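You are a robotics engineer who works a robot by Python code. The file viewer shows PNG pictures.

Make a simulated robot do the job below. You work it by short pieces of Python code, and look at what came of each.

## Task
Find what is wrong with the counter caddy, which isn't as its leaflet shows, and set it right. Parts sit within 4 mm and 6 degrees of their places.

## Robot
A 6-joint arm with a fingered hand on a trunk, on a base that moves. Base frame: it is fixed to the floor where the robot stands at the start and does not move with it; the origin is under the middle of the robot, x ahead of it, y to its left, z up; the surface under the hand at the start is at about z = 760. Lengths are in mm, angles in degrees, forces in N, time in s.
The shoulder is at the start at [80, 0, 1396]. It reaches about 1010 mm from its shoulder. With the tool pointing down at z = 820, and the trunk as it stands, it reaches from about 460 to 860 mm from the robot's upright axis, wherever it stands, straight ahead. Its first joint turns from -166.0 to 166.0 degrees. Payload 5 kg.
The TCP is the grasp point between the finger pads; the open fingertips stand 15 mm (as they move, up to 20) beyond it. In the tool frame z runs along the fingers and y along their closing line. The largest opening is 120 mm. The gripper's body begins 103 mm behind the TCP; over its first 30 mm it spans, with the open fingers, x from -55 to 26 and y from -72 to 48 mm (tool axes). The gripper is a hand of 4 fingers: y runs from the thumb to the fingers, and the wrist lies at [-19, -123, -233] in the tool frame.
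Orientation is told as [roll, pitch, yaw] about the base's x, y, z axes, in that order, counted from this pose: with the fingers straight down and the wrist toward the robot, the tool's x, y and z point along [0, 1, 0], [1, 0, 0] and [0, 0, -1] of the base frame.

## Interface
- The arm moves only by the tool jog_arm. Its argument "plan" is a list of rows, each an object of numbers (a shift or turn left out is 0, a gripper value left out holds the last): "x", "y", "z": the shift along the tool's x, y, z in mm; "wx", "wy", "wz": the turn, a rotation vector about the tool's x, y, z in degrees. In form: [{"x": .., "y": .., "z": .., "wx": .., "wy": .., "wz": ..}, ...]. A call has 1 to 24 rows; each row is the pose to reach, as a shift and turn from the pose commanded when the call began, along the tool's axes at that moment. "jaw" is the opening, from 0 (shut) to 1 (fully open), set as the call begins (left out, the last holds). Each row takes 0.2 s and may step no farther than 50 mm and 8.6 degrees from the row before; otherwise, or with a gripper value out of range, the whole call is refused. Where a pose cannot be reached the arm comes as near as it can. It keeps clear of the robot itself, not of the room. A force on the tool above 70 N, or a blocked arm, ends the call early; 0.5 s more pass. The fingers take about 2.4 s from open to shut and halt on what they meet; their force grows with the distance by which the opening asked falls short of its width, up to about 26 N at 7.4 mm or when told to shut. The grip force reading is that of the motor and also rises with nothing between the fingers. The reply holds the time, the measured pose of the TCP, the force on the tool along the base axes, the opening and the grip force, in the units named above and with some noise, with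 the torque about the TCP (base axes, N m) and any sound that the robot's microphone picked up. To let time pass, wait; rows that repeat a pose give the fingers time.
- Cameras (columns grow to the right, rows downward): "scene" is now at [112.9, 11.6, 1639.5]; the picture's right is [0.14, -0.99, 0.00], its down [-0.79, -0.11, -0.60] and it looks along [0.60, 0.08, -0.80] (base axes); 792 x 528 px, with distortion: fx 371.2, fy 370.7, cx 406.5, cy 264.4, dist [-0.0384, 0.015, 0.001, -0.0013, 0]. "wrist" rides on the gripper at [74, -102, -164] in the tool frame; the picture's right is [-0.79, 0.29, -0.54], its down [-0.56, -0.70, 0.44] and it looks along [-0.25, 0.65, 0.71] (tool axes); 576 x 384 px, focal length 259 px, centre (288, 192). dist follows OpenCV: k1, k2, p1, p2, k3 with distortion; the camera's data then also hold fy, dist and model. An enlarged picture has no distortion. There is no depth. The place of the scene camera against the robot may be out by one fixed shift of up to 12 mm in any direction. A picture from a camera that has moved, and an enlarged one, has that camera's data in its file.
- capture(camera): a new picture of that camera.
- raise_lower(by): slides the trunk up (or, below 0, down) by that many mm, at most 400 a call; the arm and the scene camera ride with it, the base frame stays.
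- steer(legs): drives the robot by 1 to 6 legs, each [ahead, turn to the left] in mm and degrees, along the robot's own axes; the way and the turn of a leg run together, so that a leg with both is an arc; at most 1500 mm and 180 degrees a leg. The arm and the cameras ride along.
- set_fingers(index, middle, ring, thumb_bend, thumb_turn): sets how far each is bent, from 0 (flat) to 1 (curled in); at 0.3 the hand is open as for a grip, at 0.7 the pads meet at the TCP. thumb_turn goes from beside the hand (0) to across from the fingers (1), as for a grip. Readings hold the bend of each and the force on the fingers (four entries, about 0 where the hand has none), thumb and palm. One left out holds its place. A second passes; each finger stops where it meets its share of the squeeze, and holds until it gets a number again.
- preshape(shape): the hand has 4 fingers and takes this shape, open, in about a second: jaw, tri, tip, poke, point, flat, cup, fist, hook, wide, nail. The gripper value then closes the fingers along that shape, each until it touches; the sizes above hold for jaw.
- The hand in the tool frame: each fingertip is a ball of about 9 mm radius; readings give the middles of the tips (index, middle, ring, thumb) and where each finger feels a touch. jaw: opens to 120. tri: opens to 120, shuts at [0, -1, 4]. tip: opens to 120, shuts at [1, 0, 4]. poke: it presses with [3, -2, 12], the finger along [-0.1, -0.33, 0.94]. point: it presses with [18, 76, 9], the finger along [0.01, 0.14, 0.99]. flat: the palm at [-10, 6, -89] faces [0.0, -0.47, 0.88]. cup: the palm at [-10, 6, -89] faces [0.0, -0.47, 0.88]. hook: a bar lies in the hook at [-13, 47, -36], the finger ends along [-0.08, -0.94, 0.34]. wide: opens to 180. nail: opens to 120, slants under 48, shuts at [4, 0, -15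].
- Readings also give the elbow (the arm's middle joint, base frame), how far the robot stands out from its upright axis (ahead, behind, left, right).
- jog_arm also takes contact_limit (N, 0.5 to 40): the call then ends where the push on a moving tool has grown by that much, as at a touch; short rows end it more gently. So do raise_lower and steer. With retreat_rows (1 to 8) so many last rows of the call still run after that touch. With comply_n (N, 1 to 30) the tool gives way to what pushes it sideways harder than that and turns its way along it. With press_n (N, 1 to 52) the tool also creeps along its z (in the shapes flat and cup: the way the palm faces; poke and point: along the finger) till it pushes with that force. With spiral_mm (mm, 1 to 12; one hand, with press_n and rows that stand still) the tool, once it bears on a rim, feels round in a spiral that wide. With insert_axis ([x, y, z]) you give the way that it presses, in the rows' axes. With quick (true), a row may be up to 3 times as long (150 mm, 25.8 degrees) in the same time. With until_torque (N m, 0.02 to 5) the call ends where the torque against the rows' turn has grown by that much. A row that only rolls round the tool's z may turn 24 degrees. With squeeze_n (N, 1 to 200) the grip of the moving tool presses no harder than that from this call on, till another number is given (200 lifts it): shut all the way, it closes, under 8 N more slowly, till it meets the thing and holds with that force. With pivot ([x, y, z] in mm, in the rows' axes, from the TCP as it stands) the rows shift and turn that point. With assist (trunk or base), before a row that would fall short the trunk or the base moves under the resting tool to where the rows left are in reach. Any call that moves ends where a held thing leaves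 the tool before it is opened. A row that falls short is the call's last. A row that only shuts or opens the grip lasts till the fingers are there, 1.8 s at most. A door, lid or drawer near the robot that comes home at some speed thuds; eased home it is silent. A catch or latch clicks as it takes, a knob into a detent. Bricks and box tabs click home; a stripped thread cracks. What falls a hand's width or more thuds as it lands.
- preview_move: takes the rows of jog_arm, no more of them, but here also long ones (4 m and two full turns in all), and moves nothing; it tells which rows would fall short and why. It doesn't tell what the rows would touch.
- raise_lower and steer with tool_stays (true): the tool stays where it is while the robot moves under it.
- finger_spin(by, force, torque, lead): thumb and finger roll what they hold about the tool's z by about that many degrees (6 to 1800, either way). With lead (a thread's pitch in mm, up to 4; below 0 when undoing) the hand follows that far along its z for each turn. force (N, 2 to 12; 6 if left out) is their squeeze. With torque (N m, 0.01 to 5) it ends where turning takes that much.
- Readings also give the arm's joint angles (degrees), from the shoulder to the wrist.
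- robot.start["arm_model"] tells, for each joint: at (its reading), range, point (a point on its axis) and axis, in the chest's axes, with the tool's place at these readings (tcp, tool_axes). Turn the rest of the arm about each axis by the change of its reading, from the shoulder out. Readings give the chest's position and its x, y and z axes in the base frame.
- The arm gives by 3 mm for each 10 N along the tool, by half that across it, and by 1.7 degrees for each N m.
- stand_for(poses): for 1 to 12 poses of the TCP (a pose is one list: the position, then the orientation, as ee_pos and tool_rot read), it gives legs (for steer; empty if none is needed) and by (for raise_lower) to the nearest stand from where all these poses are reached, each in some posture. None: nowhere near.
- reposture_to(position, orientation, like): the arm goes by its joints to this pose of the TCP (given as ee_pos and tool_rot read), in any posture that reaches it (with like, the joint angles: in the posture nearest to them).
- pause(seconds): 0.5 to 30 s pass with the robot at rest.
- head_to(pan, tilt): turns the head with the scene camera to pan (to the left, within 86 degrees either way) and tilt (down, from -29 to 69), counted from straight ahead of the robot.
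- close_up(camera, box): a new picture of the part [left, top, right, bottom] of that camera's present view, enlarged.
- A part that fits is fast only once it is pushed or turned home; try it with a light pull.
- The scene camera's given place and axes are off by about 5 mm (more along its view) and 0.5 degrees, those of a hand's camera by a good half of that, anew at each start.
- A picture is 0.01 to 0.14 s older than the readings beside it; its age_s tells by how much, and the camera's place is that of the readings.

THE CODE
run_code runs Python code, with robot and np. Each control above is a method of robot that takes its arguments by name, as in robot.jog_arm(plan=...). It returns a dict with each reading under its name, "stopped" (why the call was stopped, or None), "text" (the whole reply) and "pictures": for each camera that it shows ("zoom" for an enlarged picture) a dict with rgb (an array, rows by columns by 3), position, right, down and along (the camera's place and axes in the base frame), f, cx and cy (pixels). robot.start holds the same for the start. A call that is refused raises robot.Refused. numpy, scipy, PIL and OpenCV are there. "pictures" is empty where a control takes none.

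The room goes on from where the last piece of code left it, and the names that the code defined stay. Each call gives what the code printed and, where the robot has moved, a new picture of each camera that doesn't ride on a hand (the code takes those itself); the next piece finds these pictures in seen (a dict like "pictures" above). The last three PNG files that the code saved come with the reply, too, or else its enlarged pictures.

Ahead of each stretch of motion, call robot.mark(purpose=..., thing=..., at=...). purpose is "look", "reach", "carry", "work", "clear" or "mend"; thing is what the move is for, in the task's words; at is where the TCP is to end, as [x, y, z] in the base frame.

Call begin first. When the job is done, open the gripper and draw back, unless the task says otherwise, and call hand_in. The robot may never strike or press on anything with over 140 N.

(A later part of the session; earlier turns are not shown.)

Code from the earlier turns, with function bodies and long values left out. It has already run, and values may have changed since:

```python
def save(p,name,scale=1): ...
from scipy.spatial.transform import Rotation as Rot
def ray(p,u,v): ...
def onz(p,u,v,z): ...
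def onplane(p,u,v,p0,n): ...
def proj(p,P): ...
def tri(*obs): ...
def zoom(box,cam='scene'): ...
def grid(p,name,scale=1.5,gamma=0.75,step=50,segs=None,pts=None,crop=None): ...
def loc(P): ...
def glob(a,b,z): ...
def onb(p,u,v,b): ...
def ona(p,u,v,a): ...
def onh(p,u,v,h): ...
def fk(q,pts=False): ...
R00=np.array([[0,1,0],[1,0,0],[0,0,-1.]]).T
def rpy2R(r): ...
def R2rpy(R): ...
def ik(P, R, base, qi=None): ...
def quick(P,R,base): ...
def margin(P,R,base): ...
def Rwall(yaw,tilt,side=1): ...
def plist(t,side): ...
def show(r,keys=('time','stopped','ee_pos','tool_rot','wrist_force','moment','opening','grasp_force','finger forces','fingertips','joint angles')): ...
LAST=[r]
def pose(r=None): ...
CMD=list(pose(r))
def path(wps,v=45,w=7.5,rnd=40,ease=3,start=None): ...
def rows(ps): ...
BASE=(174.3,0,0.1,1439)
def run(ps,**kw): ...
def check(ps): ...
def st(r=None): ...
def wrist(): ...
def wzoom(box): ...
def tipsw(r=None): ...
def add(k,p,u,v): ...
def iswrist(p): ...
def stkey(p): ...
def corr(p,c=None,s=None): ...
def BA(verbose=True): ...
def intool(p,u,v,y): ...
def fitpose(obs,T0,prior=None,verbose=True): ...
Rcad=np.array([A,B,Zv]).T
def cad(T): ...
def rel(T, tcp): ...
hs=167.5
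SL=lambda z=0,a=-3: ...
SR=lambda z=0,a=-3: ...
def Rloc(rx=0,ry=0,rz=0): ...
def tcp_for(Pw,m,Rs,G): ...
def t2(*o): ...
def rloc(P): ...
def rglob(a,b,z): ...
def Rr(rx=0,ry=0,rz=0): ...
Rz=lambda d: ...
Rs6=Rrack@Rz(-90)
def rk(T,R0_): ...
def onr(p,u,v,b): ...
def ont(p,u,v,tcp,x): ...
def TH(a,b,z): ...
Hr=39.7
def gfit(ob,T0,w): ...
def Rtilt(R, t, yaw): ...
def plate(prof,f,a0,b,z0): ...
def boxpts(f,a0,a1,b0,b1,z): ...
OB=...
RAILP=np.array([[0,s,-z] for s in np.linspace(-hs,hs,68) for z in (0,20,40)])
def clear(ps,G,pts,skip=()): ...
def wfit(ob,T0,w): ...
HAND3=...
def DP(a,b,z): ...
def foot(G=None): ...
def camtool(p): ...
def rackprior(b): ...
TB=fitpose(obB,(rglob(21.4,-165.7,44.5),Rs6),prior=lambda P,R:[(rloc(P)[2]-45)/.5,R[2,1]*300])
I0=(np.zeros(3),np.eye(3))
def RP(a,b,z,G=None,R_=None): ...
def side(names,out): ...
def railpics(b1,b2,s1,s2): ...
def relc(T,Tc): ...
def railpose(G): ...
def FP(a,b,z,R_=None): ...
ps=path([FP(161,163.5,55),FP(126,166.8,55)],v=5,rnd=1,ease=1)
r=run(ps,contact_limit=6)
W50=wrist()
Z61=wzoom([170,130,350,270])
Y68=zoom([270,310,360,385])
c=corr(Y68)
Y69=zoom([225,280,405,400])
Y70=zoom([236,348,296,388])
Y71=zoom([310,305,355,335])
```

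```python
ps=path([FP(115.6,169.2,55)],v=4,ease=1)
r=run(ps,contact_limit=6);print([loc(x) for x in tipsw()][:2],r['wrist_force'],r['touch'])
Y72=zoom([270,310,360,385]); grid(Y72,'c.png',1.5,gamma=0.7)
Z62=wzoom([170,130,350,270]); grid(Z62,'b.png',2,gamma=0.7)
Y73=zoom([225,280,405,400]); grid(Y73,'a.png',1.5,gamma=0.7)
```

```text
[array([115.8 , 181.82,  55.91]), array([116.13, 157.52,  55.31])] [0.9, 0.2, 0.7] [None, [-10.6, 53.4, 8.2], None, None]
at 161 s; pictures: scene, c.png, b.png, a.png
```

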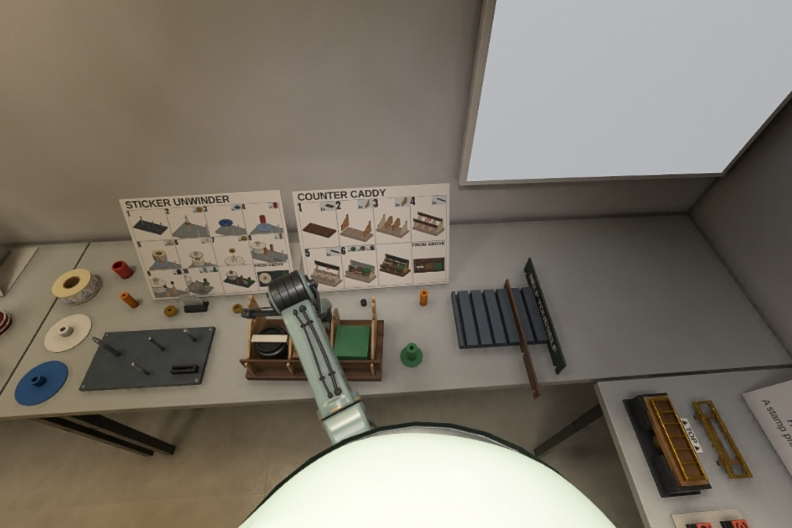

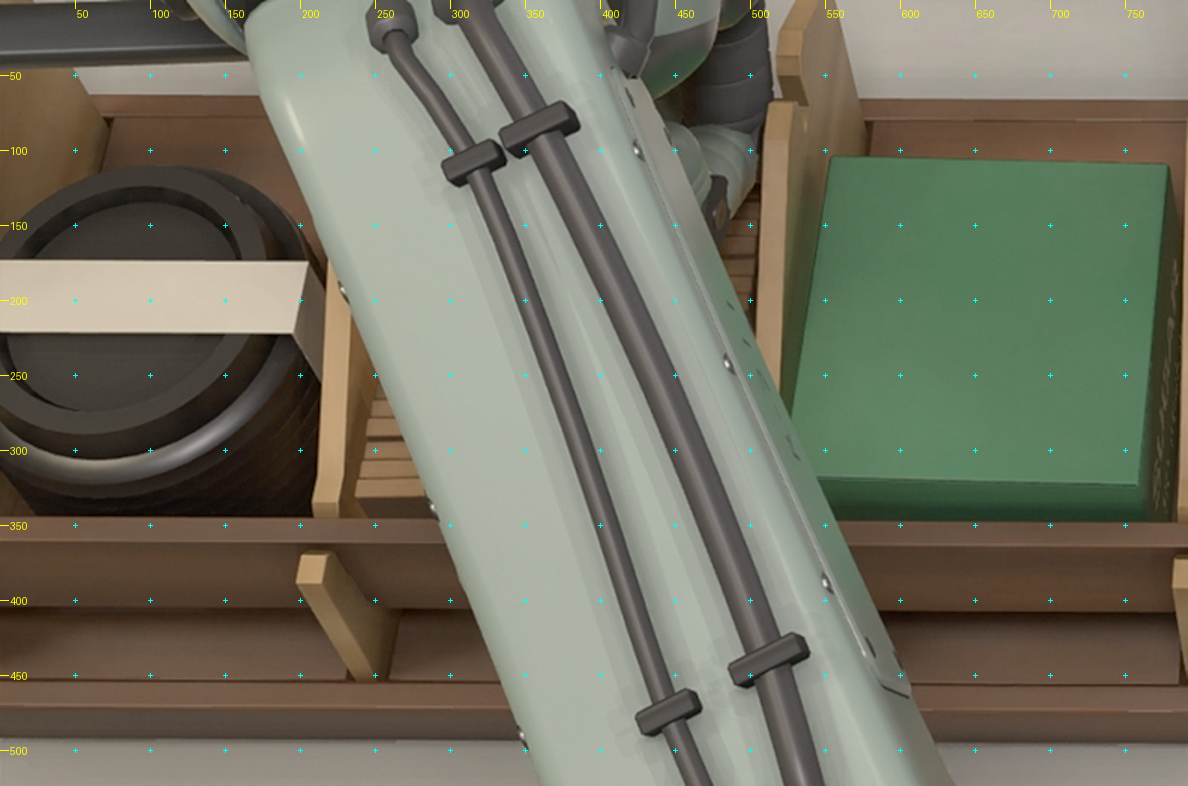

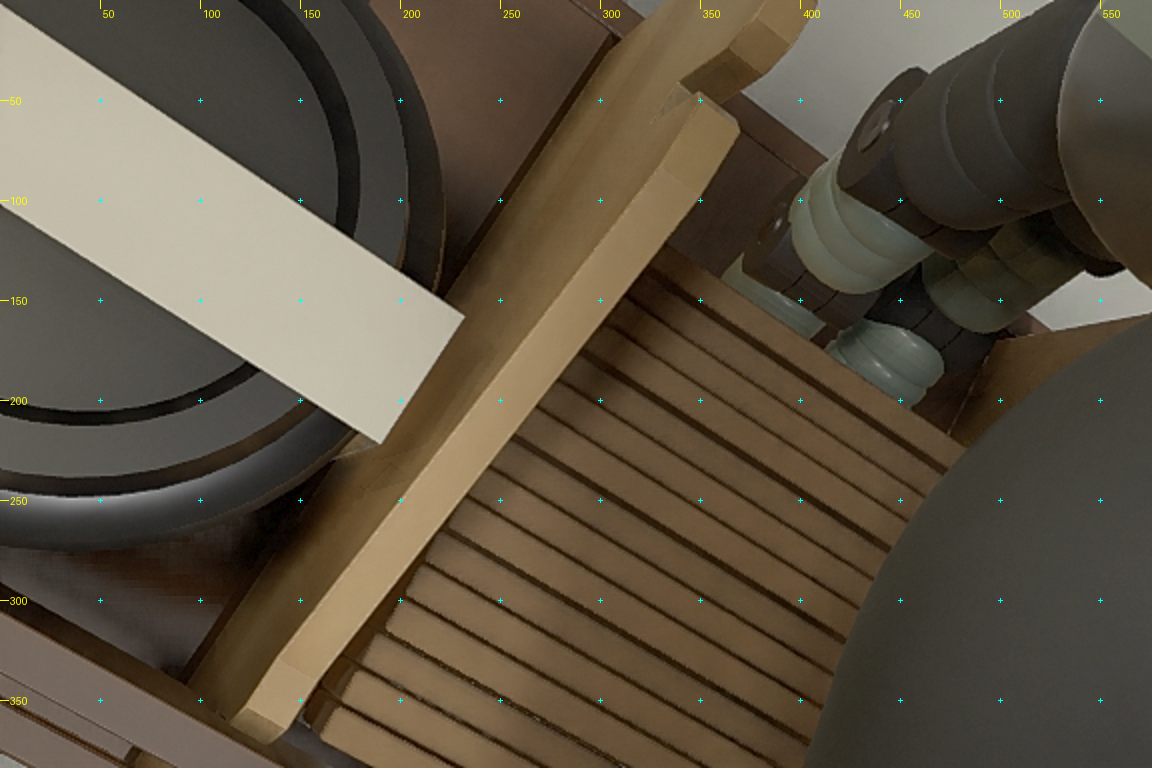

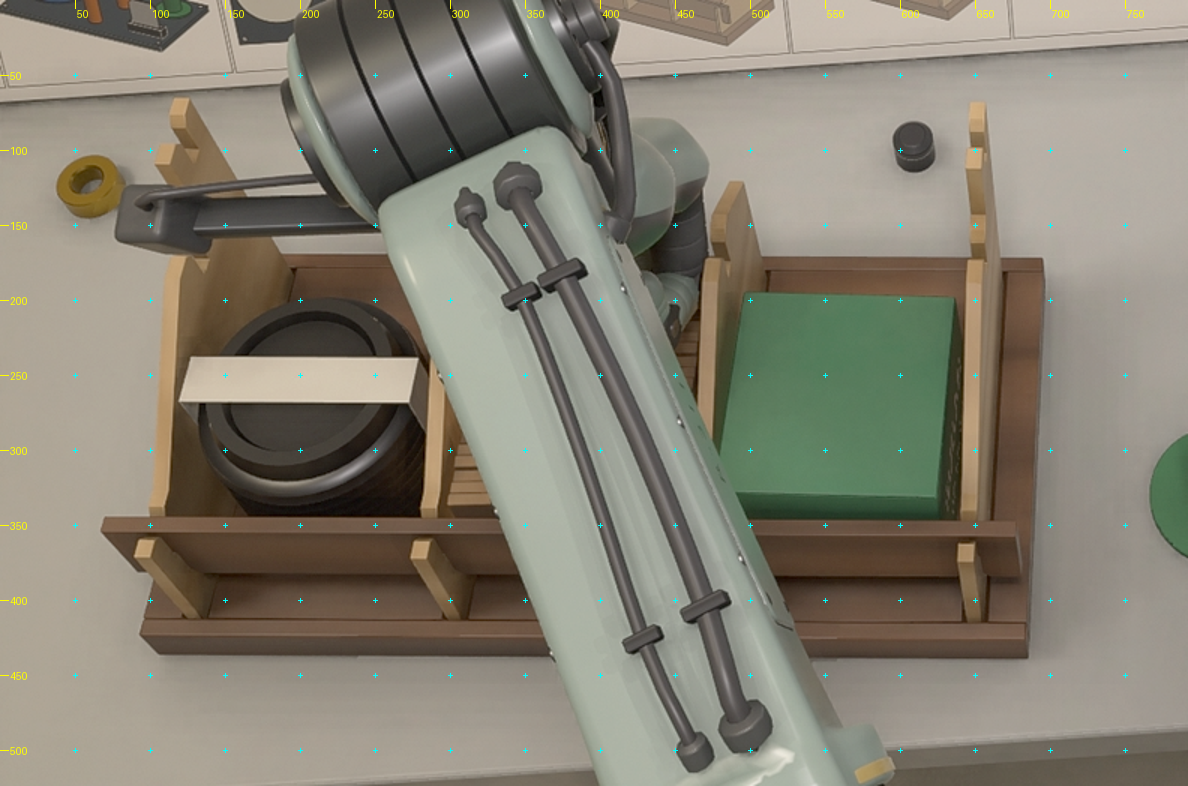

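```python
c=corr(Z62)
print('wrist front-left',onh(c,159.5,367,85.3),'rear edge',onh(c,339,123,85.3),onh(c,481,224,85.3))
c=corr(Y72)
print('scene front-left',onh(c,356/1.5,496/1.5,85.3),onh(c,425/1.5,497/1.5,85.3),'div3',onh(c,340/1.5,502/1.5,84.8))
Rg6=Rz(11.9-90+0.1)@R00
PgB=rglob(20.8,-166.1,42.8)
OB['pack']=np.array([glob(a,b,85.3) for a in np.arange(27,107,4) for b in np.arange(126,211,4)])
P,R=pose()
wps=[FP(121,175,60),FP(124,176,100),FP(105,170,150),(glob(70,120,205),Rz(-10)@Rcad@Rot.from_euler('y',10,degrees=True).as_matrix()@R00),(glob(55,-100,200),Rz(-45)@R00),(PgB+[0,0,85],Rz(5)@Rg6),(PgB+[0,0,22],Rg6)]
ps=path(wps,v=[8,25,40,45,45,45,25],rnd=[4,25,40,80,80,40],ease=2);check(ps)
HO=np.array([[12,60,4],[-12,60,4],[0,-62,4],[12,72,-25],[-12,72,-25],[0,-72,-25],[-40,40,-40],[-40,0,-65],[-50,30,-100],[74,-102,-164]],float)
clear(ps,I0,HO,skip=('brail',))
print([round(float(margin(p,r_,BASE)),1) for p,r_ in ps])
print(robot.preview_move(plan=rows(ps[:24]))['text'])
```

```text
wrist front-left [ 27.54 211.09  85.3 ] rear edge [107.32 204.75  85.3 ] [107.8  150.89  85.3 ]
scene front-left [ 26.91 209.64  85.3 ] [ 26.81 193.74  85.3 ] div3 [ 25.63 213.2   84.8 ]
23 rows, min margin 5.9
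{'rwall': (32, 9), 'div3': (31, 2), 'lids': (41, 3), 'green': (21, 0), 'pack': (19, 3), 'spool': (125, 15), 'leaf': (146, 1), 'sign': (16, 21), 'frail': (25, 0), 'lwall': (131, 2), 'div2': (12, 0)} lowest 815
[20.4, 20.1, 16.8, 12.3, 5.9, 6.8, 9.6, 10.7, 10.3, 10.4, 10.7, 11.3, 12.3, 14.1, 16.6, 19.1, 21.6, 24.1, 26.6, 29.7, 32.2, 34.0, 34.6]
every row is in reach
fingertips at the last pose, as now bent (base frame): [[798.0, -287.0, 824.0], [776.0, -292.0, 823.0], [740.0, -230.0, 893.0], [761.0, -171.0, 824.0]]
at 161 s; pictures: scene
```

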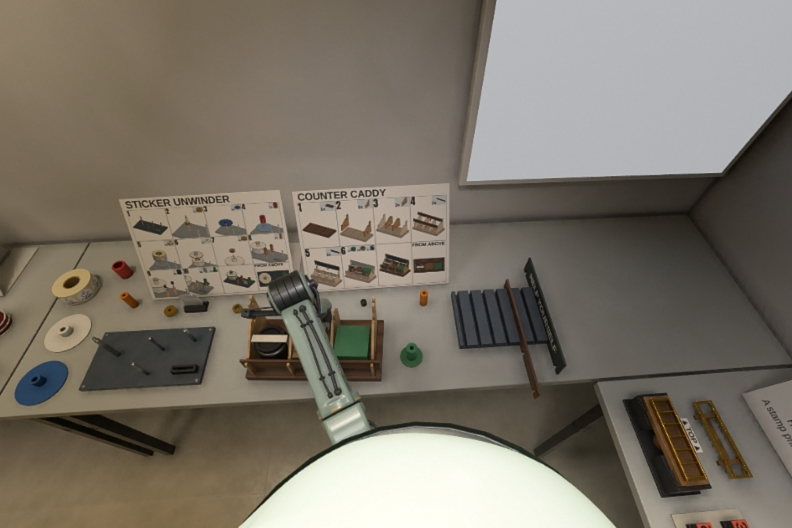

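```python
robot.mark(purpose='clear',thing='stirrer pack',at=list(FP(124,176,108)[0]))
r=run(path([FP(121,175,58),FP(124,176,108)],v=[8,25],rnd=4,ease=1))
robot.mark(purpose='reach',thing='back rail',at=list(PgB))
ps=path(wps[2:],v=[35,45,45,45,25],rnd=[30,80,80,40],ease=2);check(ps)
r=run(ps,jaw=0.2);print(rloc(pose()[0]),R2rpy(pose()[1]),r['wrist_force'],r['fingertips'])
W51=wrist(); grid(W51,'a.png',2,gamma=0.7)
Y74=zoom([235,285,395,391]); grid(Y74,'b.png',1.5,gamma=0.7)
```

```text
21 rows, min margin 6.2
[  20.13 -165.99   67.3 ] [  0.2  -0.2 -78. ] [0.4, 0.3, -0.1] [[11.8, 20.4, 5.8], [-11.1, 21.3, 4.1], [-32.9, -8.8, -66.4], [0.5, -21.8, 3.4]]
at 167 s; pictures: scene, a.png, b.png
```

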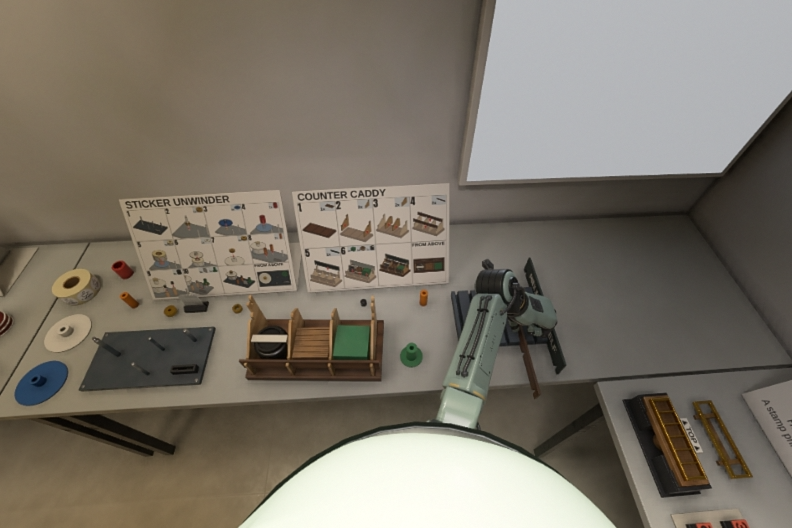

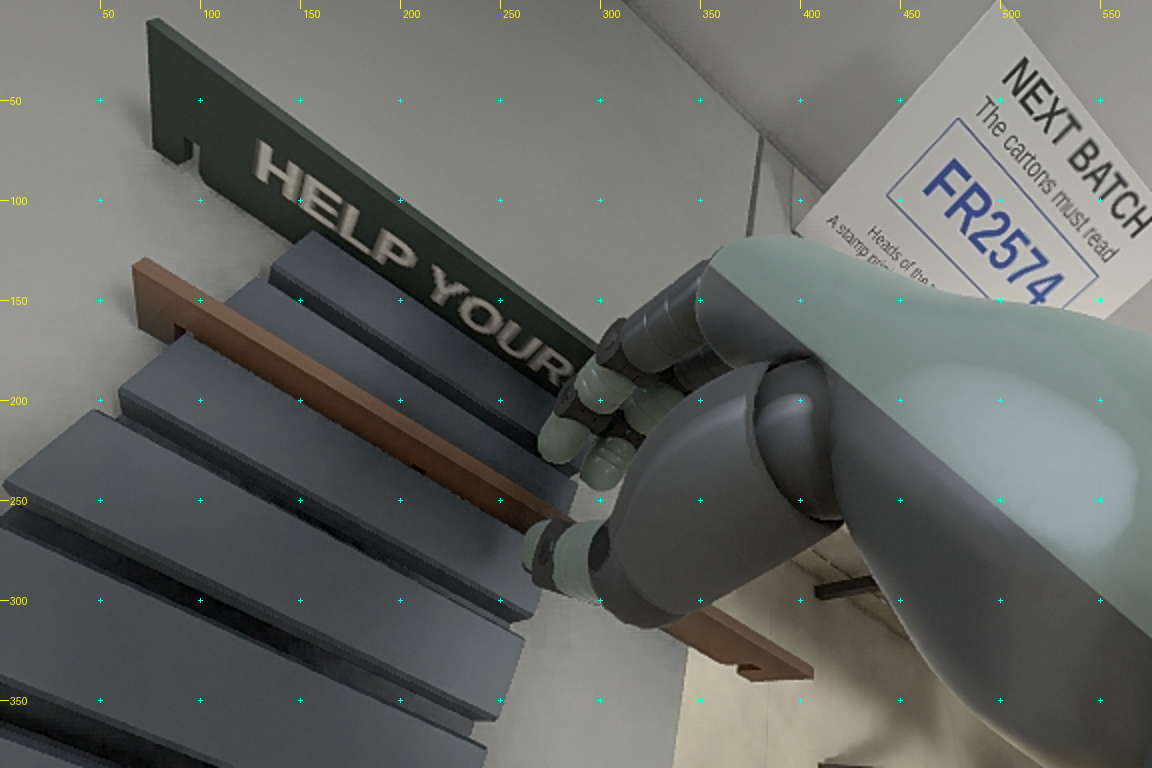

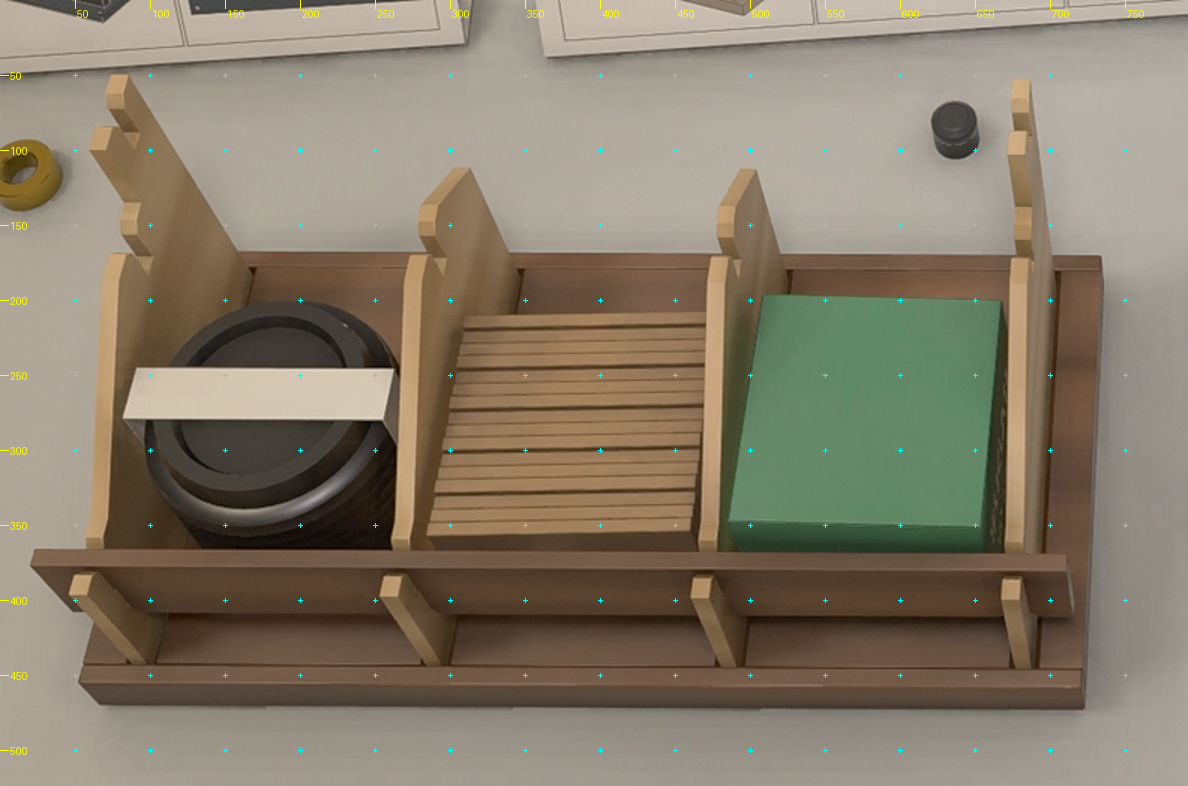

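```python
Y75=zoom([243,291,309,335]); grid(Y75,'a.png',1.5,gamma=0.8)
Y76=zoom([320,291,386,335]); grid(Y76,'b.png',1.5,gamma=0.8)
Z63=wzoom([50,115,146,179]); grid(Z63,'c.png',2,gamma=0.6)
c=corr(Y74)
print('pack',[onh(c,u/1.5,v/1.5,85.3) for u,v in [(465,316),(704,312),(428,535),(693,531)]])
print('sugar',[onh(c,u/1.5,v/1.5,100) for u,v in [(763,295),(1002,302),(728,521),(983,527)]])
print('rail',[onh(c,u/1.5,v/1.5,85) for u,v in [(30,564),(35,549),(1066,571),(1067,556)]])
```

```text
pack [array([105.76, 211.97,  85.3 ]), array([108.05, 130.28,  85.3 ]), array([ 26.75, 209.44,  85.3 ]), array([ 28.89, 123.44,  85.3 ])]
sugar [array([107.07, 107.78, 100.  ]), array([105.19,  26.63, 100.  ]), array([ 26.19, 109.43, 100.  ]), array([ 24.89,  27.44, 100.  ])]
rail [array([ 15.89, 336.08,  85.  ]), array([ 20.98, 335.89,  85.  ]), array([16.48,  1.19, 85.  ]), array([21.56,  1.12, 85.  ])]
at 167 s; pictures: a.png, b.png, c.png
```

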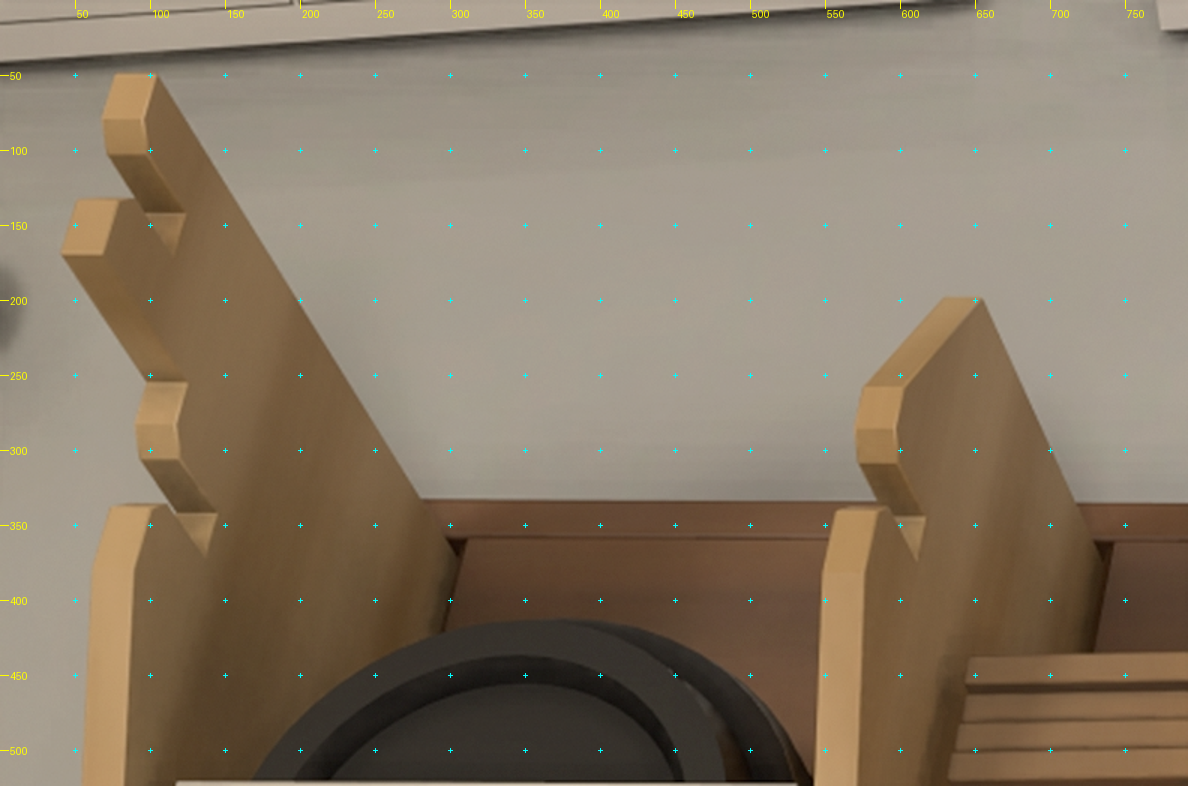

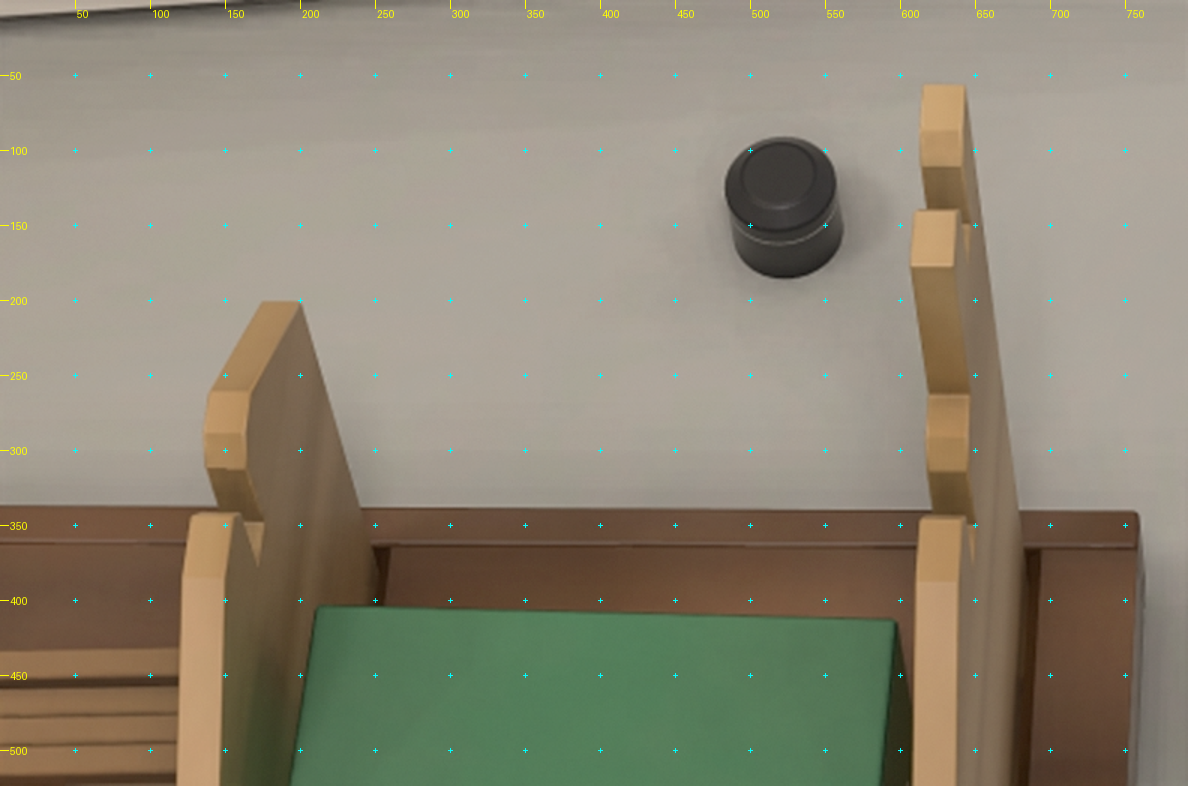

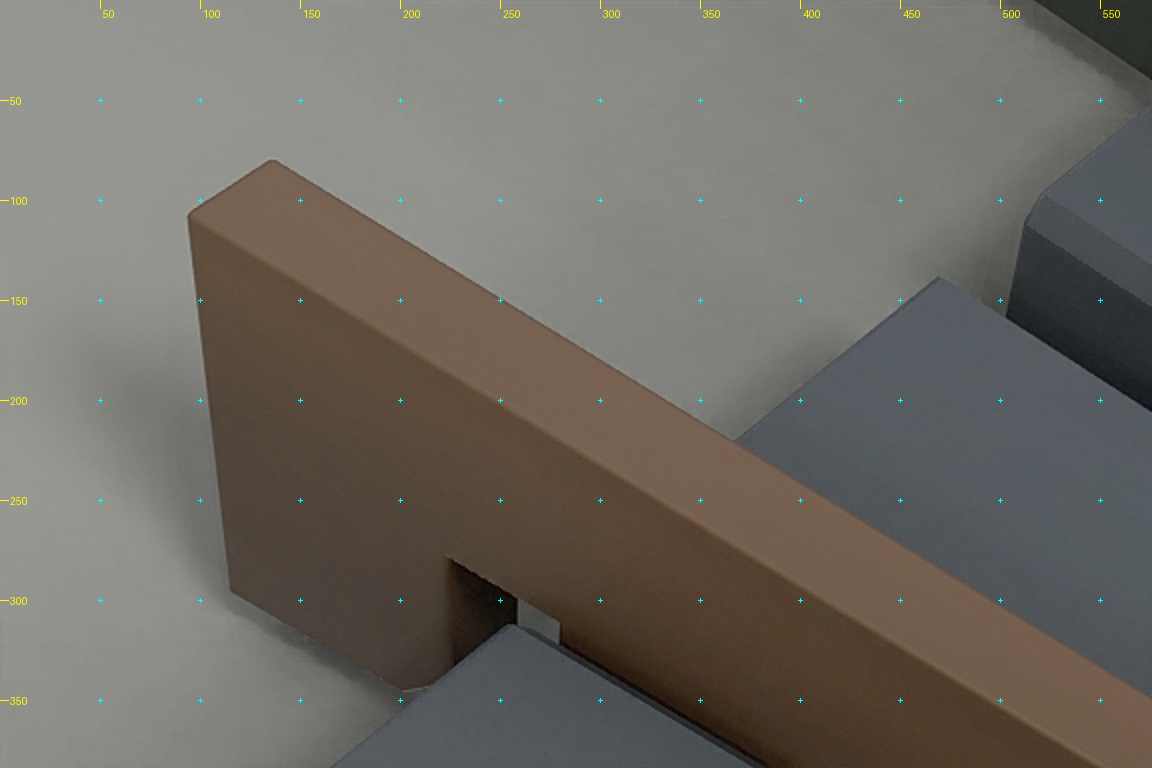

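```python
NB={}
for nm,p,pts,pb in [('lwall',Y75,[(136,424),(177,424)],[(140,458),(180,458)]),('div3',Y75,[(856,429),(896,429)],[(859,463),(897,463)]),('div2',Y76,[(203,432),(245,433)],[(206,468),(246,468)]),('rwall',Y76,[(926,437),(968,437)],[(927,471),(967,471)])]:
    X=np.array([onh(corr(p),u/1.5,v/1.5,124.5) for u,v in pts]).mean(0);Xb=np.array([onh(corr(p),u/1.5,v/1.5,121.5) for u,v in pb]).mean(0);NB[nm]=X;print(nm,X,Xb)
for nm,p,pts in [('lpost',Y75,[(103,119),(144,119),(61,254),(104,255),(115,73),(156,74)]),('rpost',Y76,[(920,130),(963,130),(911,265),(955,266),(923,85),(965,85)])]:
    X=np.array([onh(corr(p),u/1.5,v/1.5,160.6) for u,v in pts]);print(nm,X[:2].mean(0),X[2:4].mean(0),X[4:].mean(0))
obw=[(Z63,93.5,107,SL(0,-3)),(Z63,136.5,79,SL(0,3)),(Z63,115.5,295,SL(Hr,-3)),(Z63,222.5,277.5,(-3,hs-14,-20)),(Z63,280,311,(-3,hs-21,-20)),(W51,407,339.5,SR(0,-3)),(W51,406.5,335,SR(0,3))]
Tw=fitpose(obw,TB);print(rk(Tw,Rs6))
CMD[:]=pose()
m=(rloc(Tw[0])+rloc(TB[0]))/2
PgB=rglob(m[0],m[1],42.8);print(m)
if abs(m[1]+166.1)<1.5:
    r=run(path([(PgB,Rg6)],v=10,ease=2));print(rloc(pose()[0]),r['wrist_force'])
    r=run([tuple(CMD)]*2,jaw=0,squeeze_n=18);print(rloc(pose()[0]),r['grasp_force'],r['touch'],r['wrist_force'])
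```

```text
lwall [120.25 318.4  124.5 ] [116.57 317.95 121.5 ]
div3 [120.42 218.58 124.5 ] [116.74 218.32 121.5 ]
div2 [121.21 118.85 124.5 ] [117.33 118.54 121.5 ]
rwall [121.46  19.03 124.5 ] [117.81  19.01 121.5 ]
lpost [147.47 318.05 160.6 ] [126.04 317.97 160.6 ] [154.8  318.32 160.6 ]
rpost [148.79  19.02 160.6 ] [127.48  18.85 160.6 ] [156.    19.13 160.6 ]
res [0.08 0.22 0.07 0.08 0.16 0.89 0.94]
(array([  18.82, -165.74,   44.11]), array([-0.57, -0.3 ,  0.35]))
[  19.54 -166.1    44.54]
[  19.77 -165.3    42.  ] [0.5, -0.2, 0.4]
[  19.8  -165.61   42.  ] 17.8 [[10.7, 1.7, 4.4], [-11.1, 1.8, 5.3], None, [0.2, -3.8, 3.0]] [0.0, -1.2, 0.3]
at 169 s; pictures: scene
```

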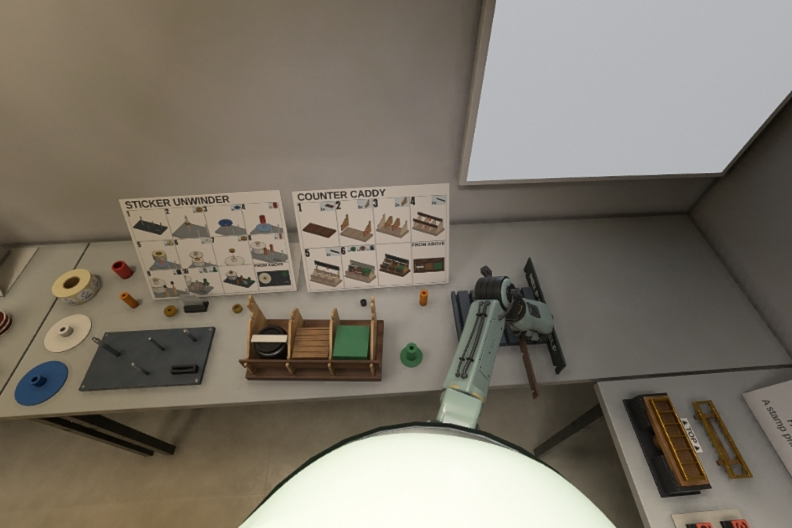

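```python
CMD[:]=pose();P,R=pose()
GB=rel((rglob(19.5,-166.1,44.7),Rs6),pose())
GB=(GB[0],Rot.from_euler('z',2.2,degrees=True).as_matrix()@GB[1])  # the usual twist in the fingers
def BP(a,b,z,R_=None): return tcp_for(glob(a,b,z),(0,0,0),Rcad if R_ is None else R_,GB)
Rn=Rz(0.23)@Rcad
wps=[(P+[0,0,45],R),(P+[-10,10,88],Rz(4)@R),BP(65,-190,190,R_=Rz(-36)@Rcad),BP(70,10,192,R_=Rz(-5)@Rcad),BP(104,168.7,186,Rn),BP(109,168.7,174,Rn)]
save=list(CMD);CMD[:]=[P+[0,0,24],R]
ps=path(wps,v=[25,32,45,45,40,15],rnd=[10,40,80,60,12],ease=2);check(ps);clear(ps,GB,RAILP,skip=('brail',));clear(ps,I0,HAND3,skip=('brail',))
CMD[:]=save
```

```text
20 rows, min margin 18.5
{'rwall': (2, 11), 'div3': (9, 19), 'lids': (29, 19), 'green': (34, 19), 'pack': (49, 19), 'spool': (82, 7), 'leaf': (104, 5), 'sign': (69, 0), 'frail': (84, 13), 'lwall': (9, 19), 'div2': (9, 19)} lowest 790
{'rwall': (44, 14), 'div3': (56, 19), 'lids': (78, 19), 'green': (80, 16), 'pack': (82, 19), 'spool': (126, 11), 'leaf': (201, 19), 'sign': (50, 0), 'frail': (105, 13), 'lwall': (138, 19), 'div2': (55, 17)} lowest 822
at 169 s; pictures: none, as the robot has not moved
```

```python
wps=[(P+[0,0,45],R),(P+[-12,8,88],Rz(6)@R),BP(50,-235,190,R_=Rz(-26)@Rcad),BP(55,-40,195,R_=Rz(-2)@Rcad),BP(100,168.7,186,Rn),BP(108,168.7,174,Rn)]
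save=list(CMD);CMD[:]=[P+[0,0,24],R]
ps=path(wps,v=[25,32,45,45,42,15],rnd=[10,40,80,60,12],ease=2);check(ps)
dense=ps
import io,contextlib
buf=io.StringIO()
with contextlib.redirect_stdout(buf): clear(ps[:-3],GB,RAILP,skip=('brail',))
print(buf.getvalue());d=eval(buf.getvalue().split(' lowest')[0]);clear(ps,GB,RAILP,skip=('brail',))
CMD[:]=save
if min(v[0] for v in d.values())>=16:
    robot.mark(purpose='carry',thing='back rail',at=list(BP(114,168.7,125,Rn)[0]))
    r=run(path([(P+[0,0,24],R)],v=8,ease=1),contact_limit=6);print(r['wrist_force'],r['grasp_force'],r['touch'])
    if not r['stopped']:
        r=run(ps);print(loc(pose()[0]),R2rpy(pose()[1]),r['wrist_force'],r['touch'])
        Z64,Z65,Y77,Y78=railpics([40,85,211,199],[335,292,443,364],[226,300,274,332],[345,305,393,337])
```

```text
22 rows, min margin 16.3
{'rwall': (25, 18), 'div3': (25, 18), 'lids': (43, 18), 'green': (48, 18), 'pack': (63, 18), 'spool': (90, 8), 'leaf': (116, 5), 'sign': (69, 0), 'frail': (80, 14), 'lwall': (38, 18), 'div2': (25, 18)} lowest 790

{'rwall': (9, 21), 'div3': (9, 21), 'lids': (29, 21), 'green': (34, 21), 'pack': (49, 21), 'spool': (90, 8), 'leaf': (116, 5), 'sign': (69, 0), 'frail': (80, 14), 'lwall': (9, 21), 'div2': (10, 21)} lowest 790
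[0.7, 0.2, -0.9] 17.7 [[11.6, 1.4, 5.1], [-12.1, 2.2, 5.0], None, [-0.4, -3.1, 3.7]]
[107.71 167.15 174.8 ] [ 0.4  0.  10. ] [1.1, 0.4, -0.6] [[10.8, 0.4, 4.3], [-12.2, 1.9, 3.9], None, [-0.2, -3.5, 3.4]]
at 176 s; pictures: scene, a.png, b.png, c.png
```

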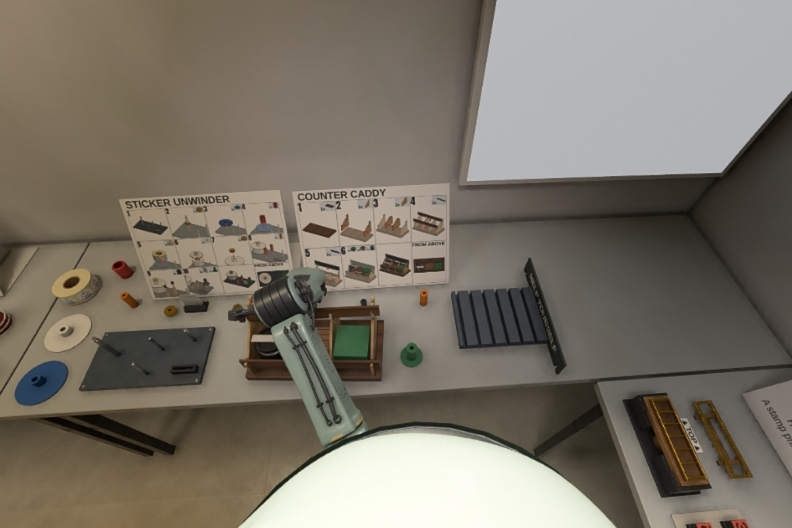

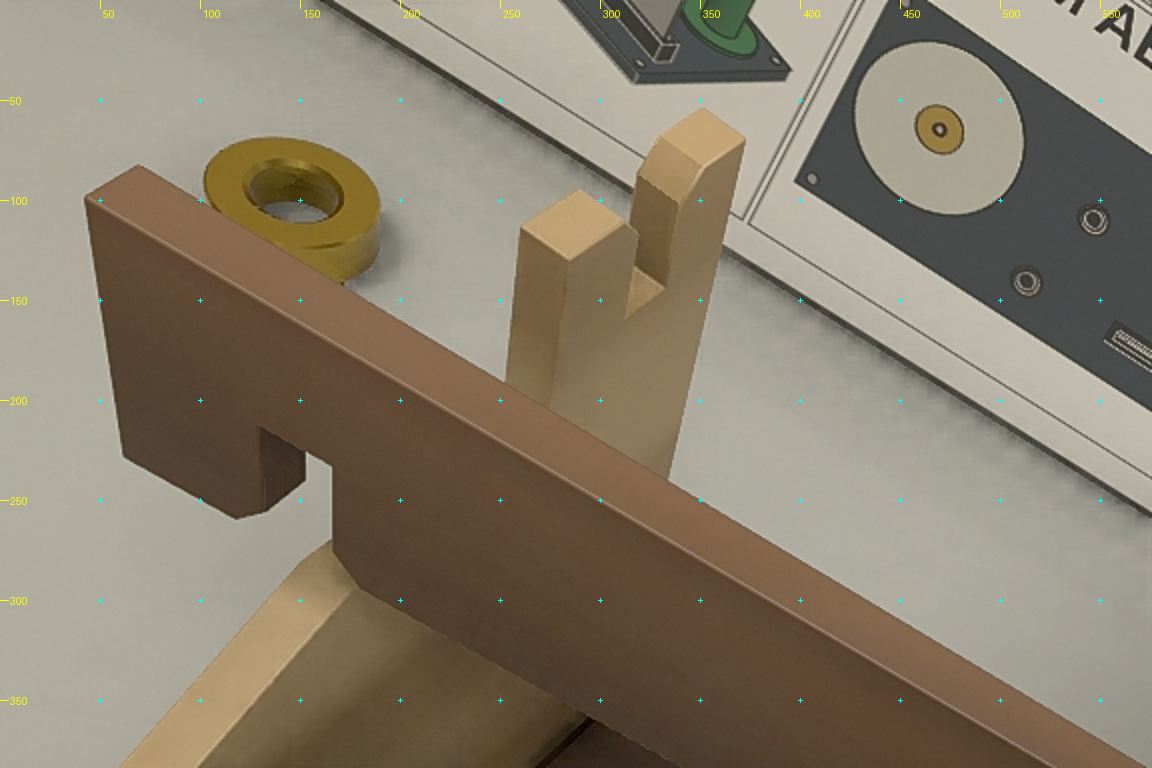

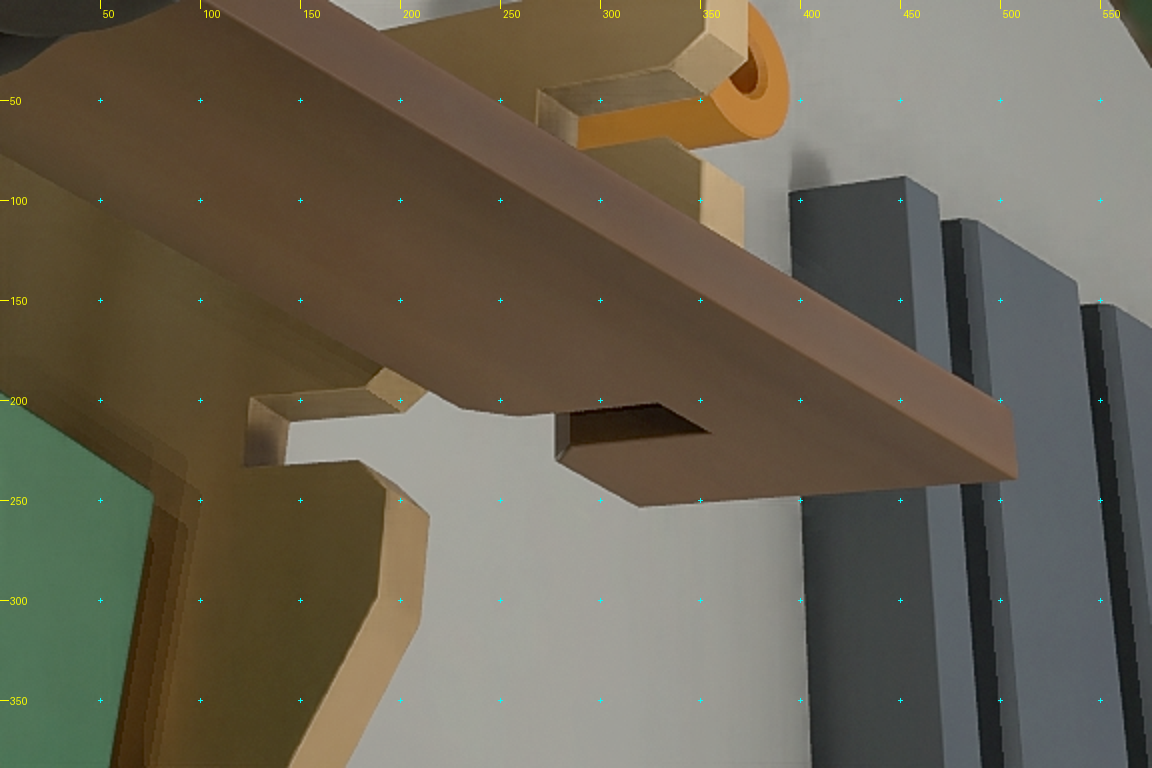

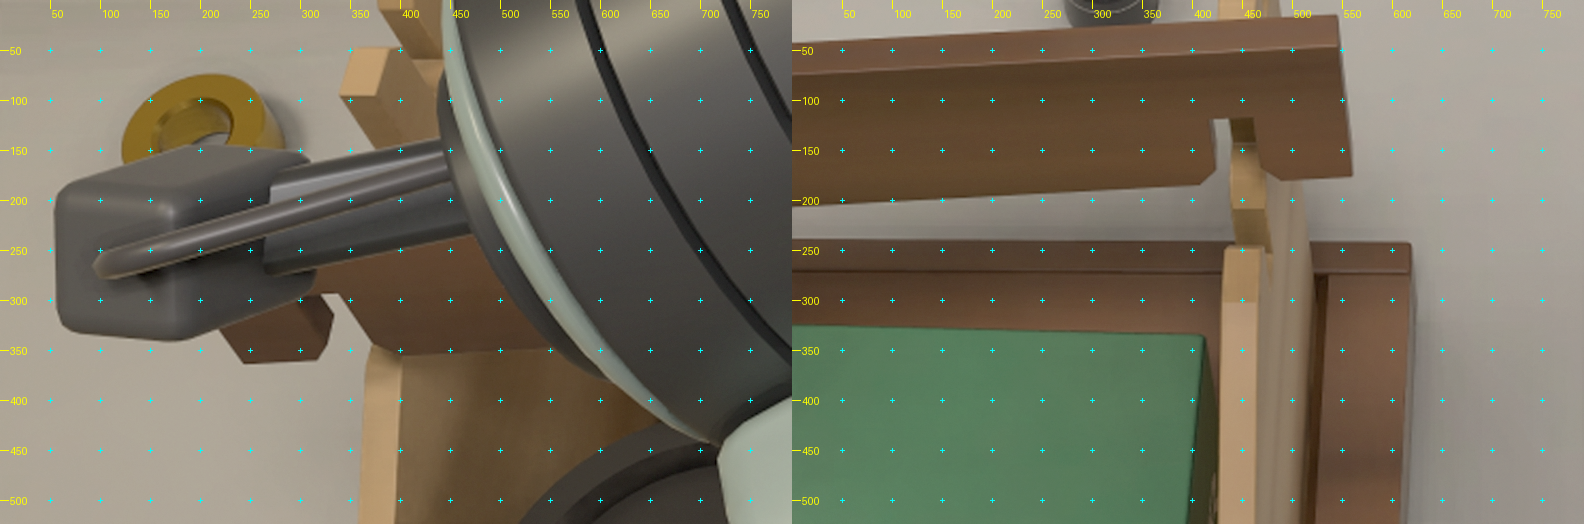

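```python
obw=[(Z64,42,99,SL(0,-3)),(Z64,69.5,82,SL(0,3)),(Z64,61.5,228,SL(Hr,-3)),(Z64,129.5,212.5,(-3,hs-14,-20)),(Z64,166.5,233,(-3,hs-21,-20)),
(Z65,509,240,SR(0,-3)),(Z65,506,205,SR(0,3)),(Z65,319.5,253.5,SR(Hr,-3)),(Z65,356,216.5,(-3,-hs+14,-20)),(Z65,329.5,201,(-3,-hs+21,-20))]
obs=[(Y77,244,364,SL(Hr,-3)),(Y77,338,293,(-3,hs-21,-20)),(Y78,547,45,SR(0,-3)),(Y78,546,15,SR(0,3)),(Y78,561,176,SR(Hr,-3)),(Y78,461,117,(-3,-hs+14,-20))]
P,R=CMD;T0=(P+R@GB[0],R@GB[1])
Ta,Ga=gfit(obw,T0,Z64);print('wrist rail',cad(Ta))
obc=[(Z64,260,115,(126.04,321,160.6)),(Z64,284,130.5,(126.04,315,160.6)),(Z64,352,54,(154.8,321.3,160.6)),(Z64,373,69,(154.8,315.3,160.6)),(Z64,312.5,159.5,(137.5,315,140.6)),(Z64,333,143.5,(144.5,315,140.6)),
(Z65,121.5,233.5,(111.1,22,104.5)),(Z65,124.5,198.5,(118.1,22,104.5)),(Z65,268.5,45,(145.8,22,140.6)),(Z65,351.5,16.5,(148.8,22,160.6)),(Z65,374,31,(148.8,16,160.6))]
Tc=fitpose(obc,(glob(0,0,0),Rcad))
print('caddy in wrist',cad(Tc),'rel',relc(Ta,Tc))
Tb,Gb=gfit(obw+obs,T0,Z64);print('both',cad(Tb))
for (p,u,v,m) in obs:
    X=Tb[0]+Tb[1]@np.array(m);print(onh(corr(p),u,v,loc(X)[2])-loc(X))
```

```text
res [0.04 0.24 0.17 0.13 0.23 0.11 0.17 0.2  0.1  0.15]
in hand [ 0.43  0.67 -0.48] [ 0.48 -0.51 -1.54]
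wrist rail (array([108.36, 167.6 , 175.28]), array([-0.12,  0.47,  3.89]))
res [0.38 0.32 0.42 0.16 0.22 0.46 0.84 0.55 0.33 0.65 0.31]
caddy in wrist (array([ 0.73, -0.77, -0.4 ]), array([0.34, 0.32, 0.19])) rel (array([107.22, 169.05, 175.27]), array([-0.47,  0.16,  3.71]))
res [0.09 0.09 0.25 0.3  0.46 0.11 0.2  0.07 0.18 0.26 1.7  1.21 0.24 0.77
 0.53 0.77]
in hand [1.7  0.97 0.16] [ 0.69 -1.02 -1.26]
both (array([108.61, 168.88, 174.65]), array([-0.64,  0.67,  3.61]))
[-1.25  1.15  0.  ]
[-0.9   0.82  0.  ]
[-0.27 -0.06  0.  ]
[-0.89  0.    0.  ]
[-0.51  0.27  0.  ]
[-0.43  0.66  0.  ]
at 176 s; pictures: none, as the robot has not moved
```

```python
Test=(glob(107.6,169.15,175),Rcad@Rot.from_rotvec(np.radians([-0.52,0.4,3.68])).as_matrix())
GB=rel(Test,tuple(CMD))
ps=path([BP(113.95,168.7,168,Rn)],v=4,w=1.3,ease=1)
r=run(ps);print(railpose(GB),r['wrist_force'])
Z66,Z67,Y79,Y80=railpics([40,85,211,199],[335,280,443,352],[226,300,274,332],[345,305,393,337])
```

```text
(array([114.49, 167.28, 170.6 ]), array([0.1 , 0.51, 0.51])) [0.4, 1.4, -0.7]
at 177 s; pictures: scene, a.png, b.png, c.png
```

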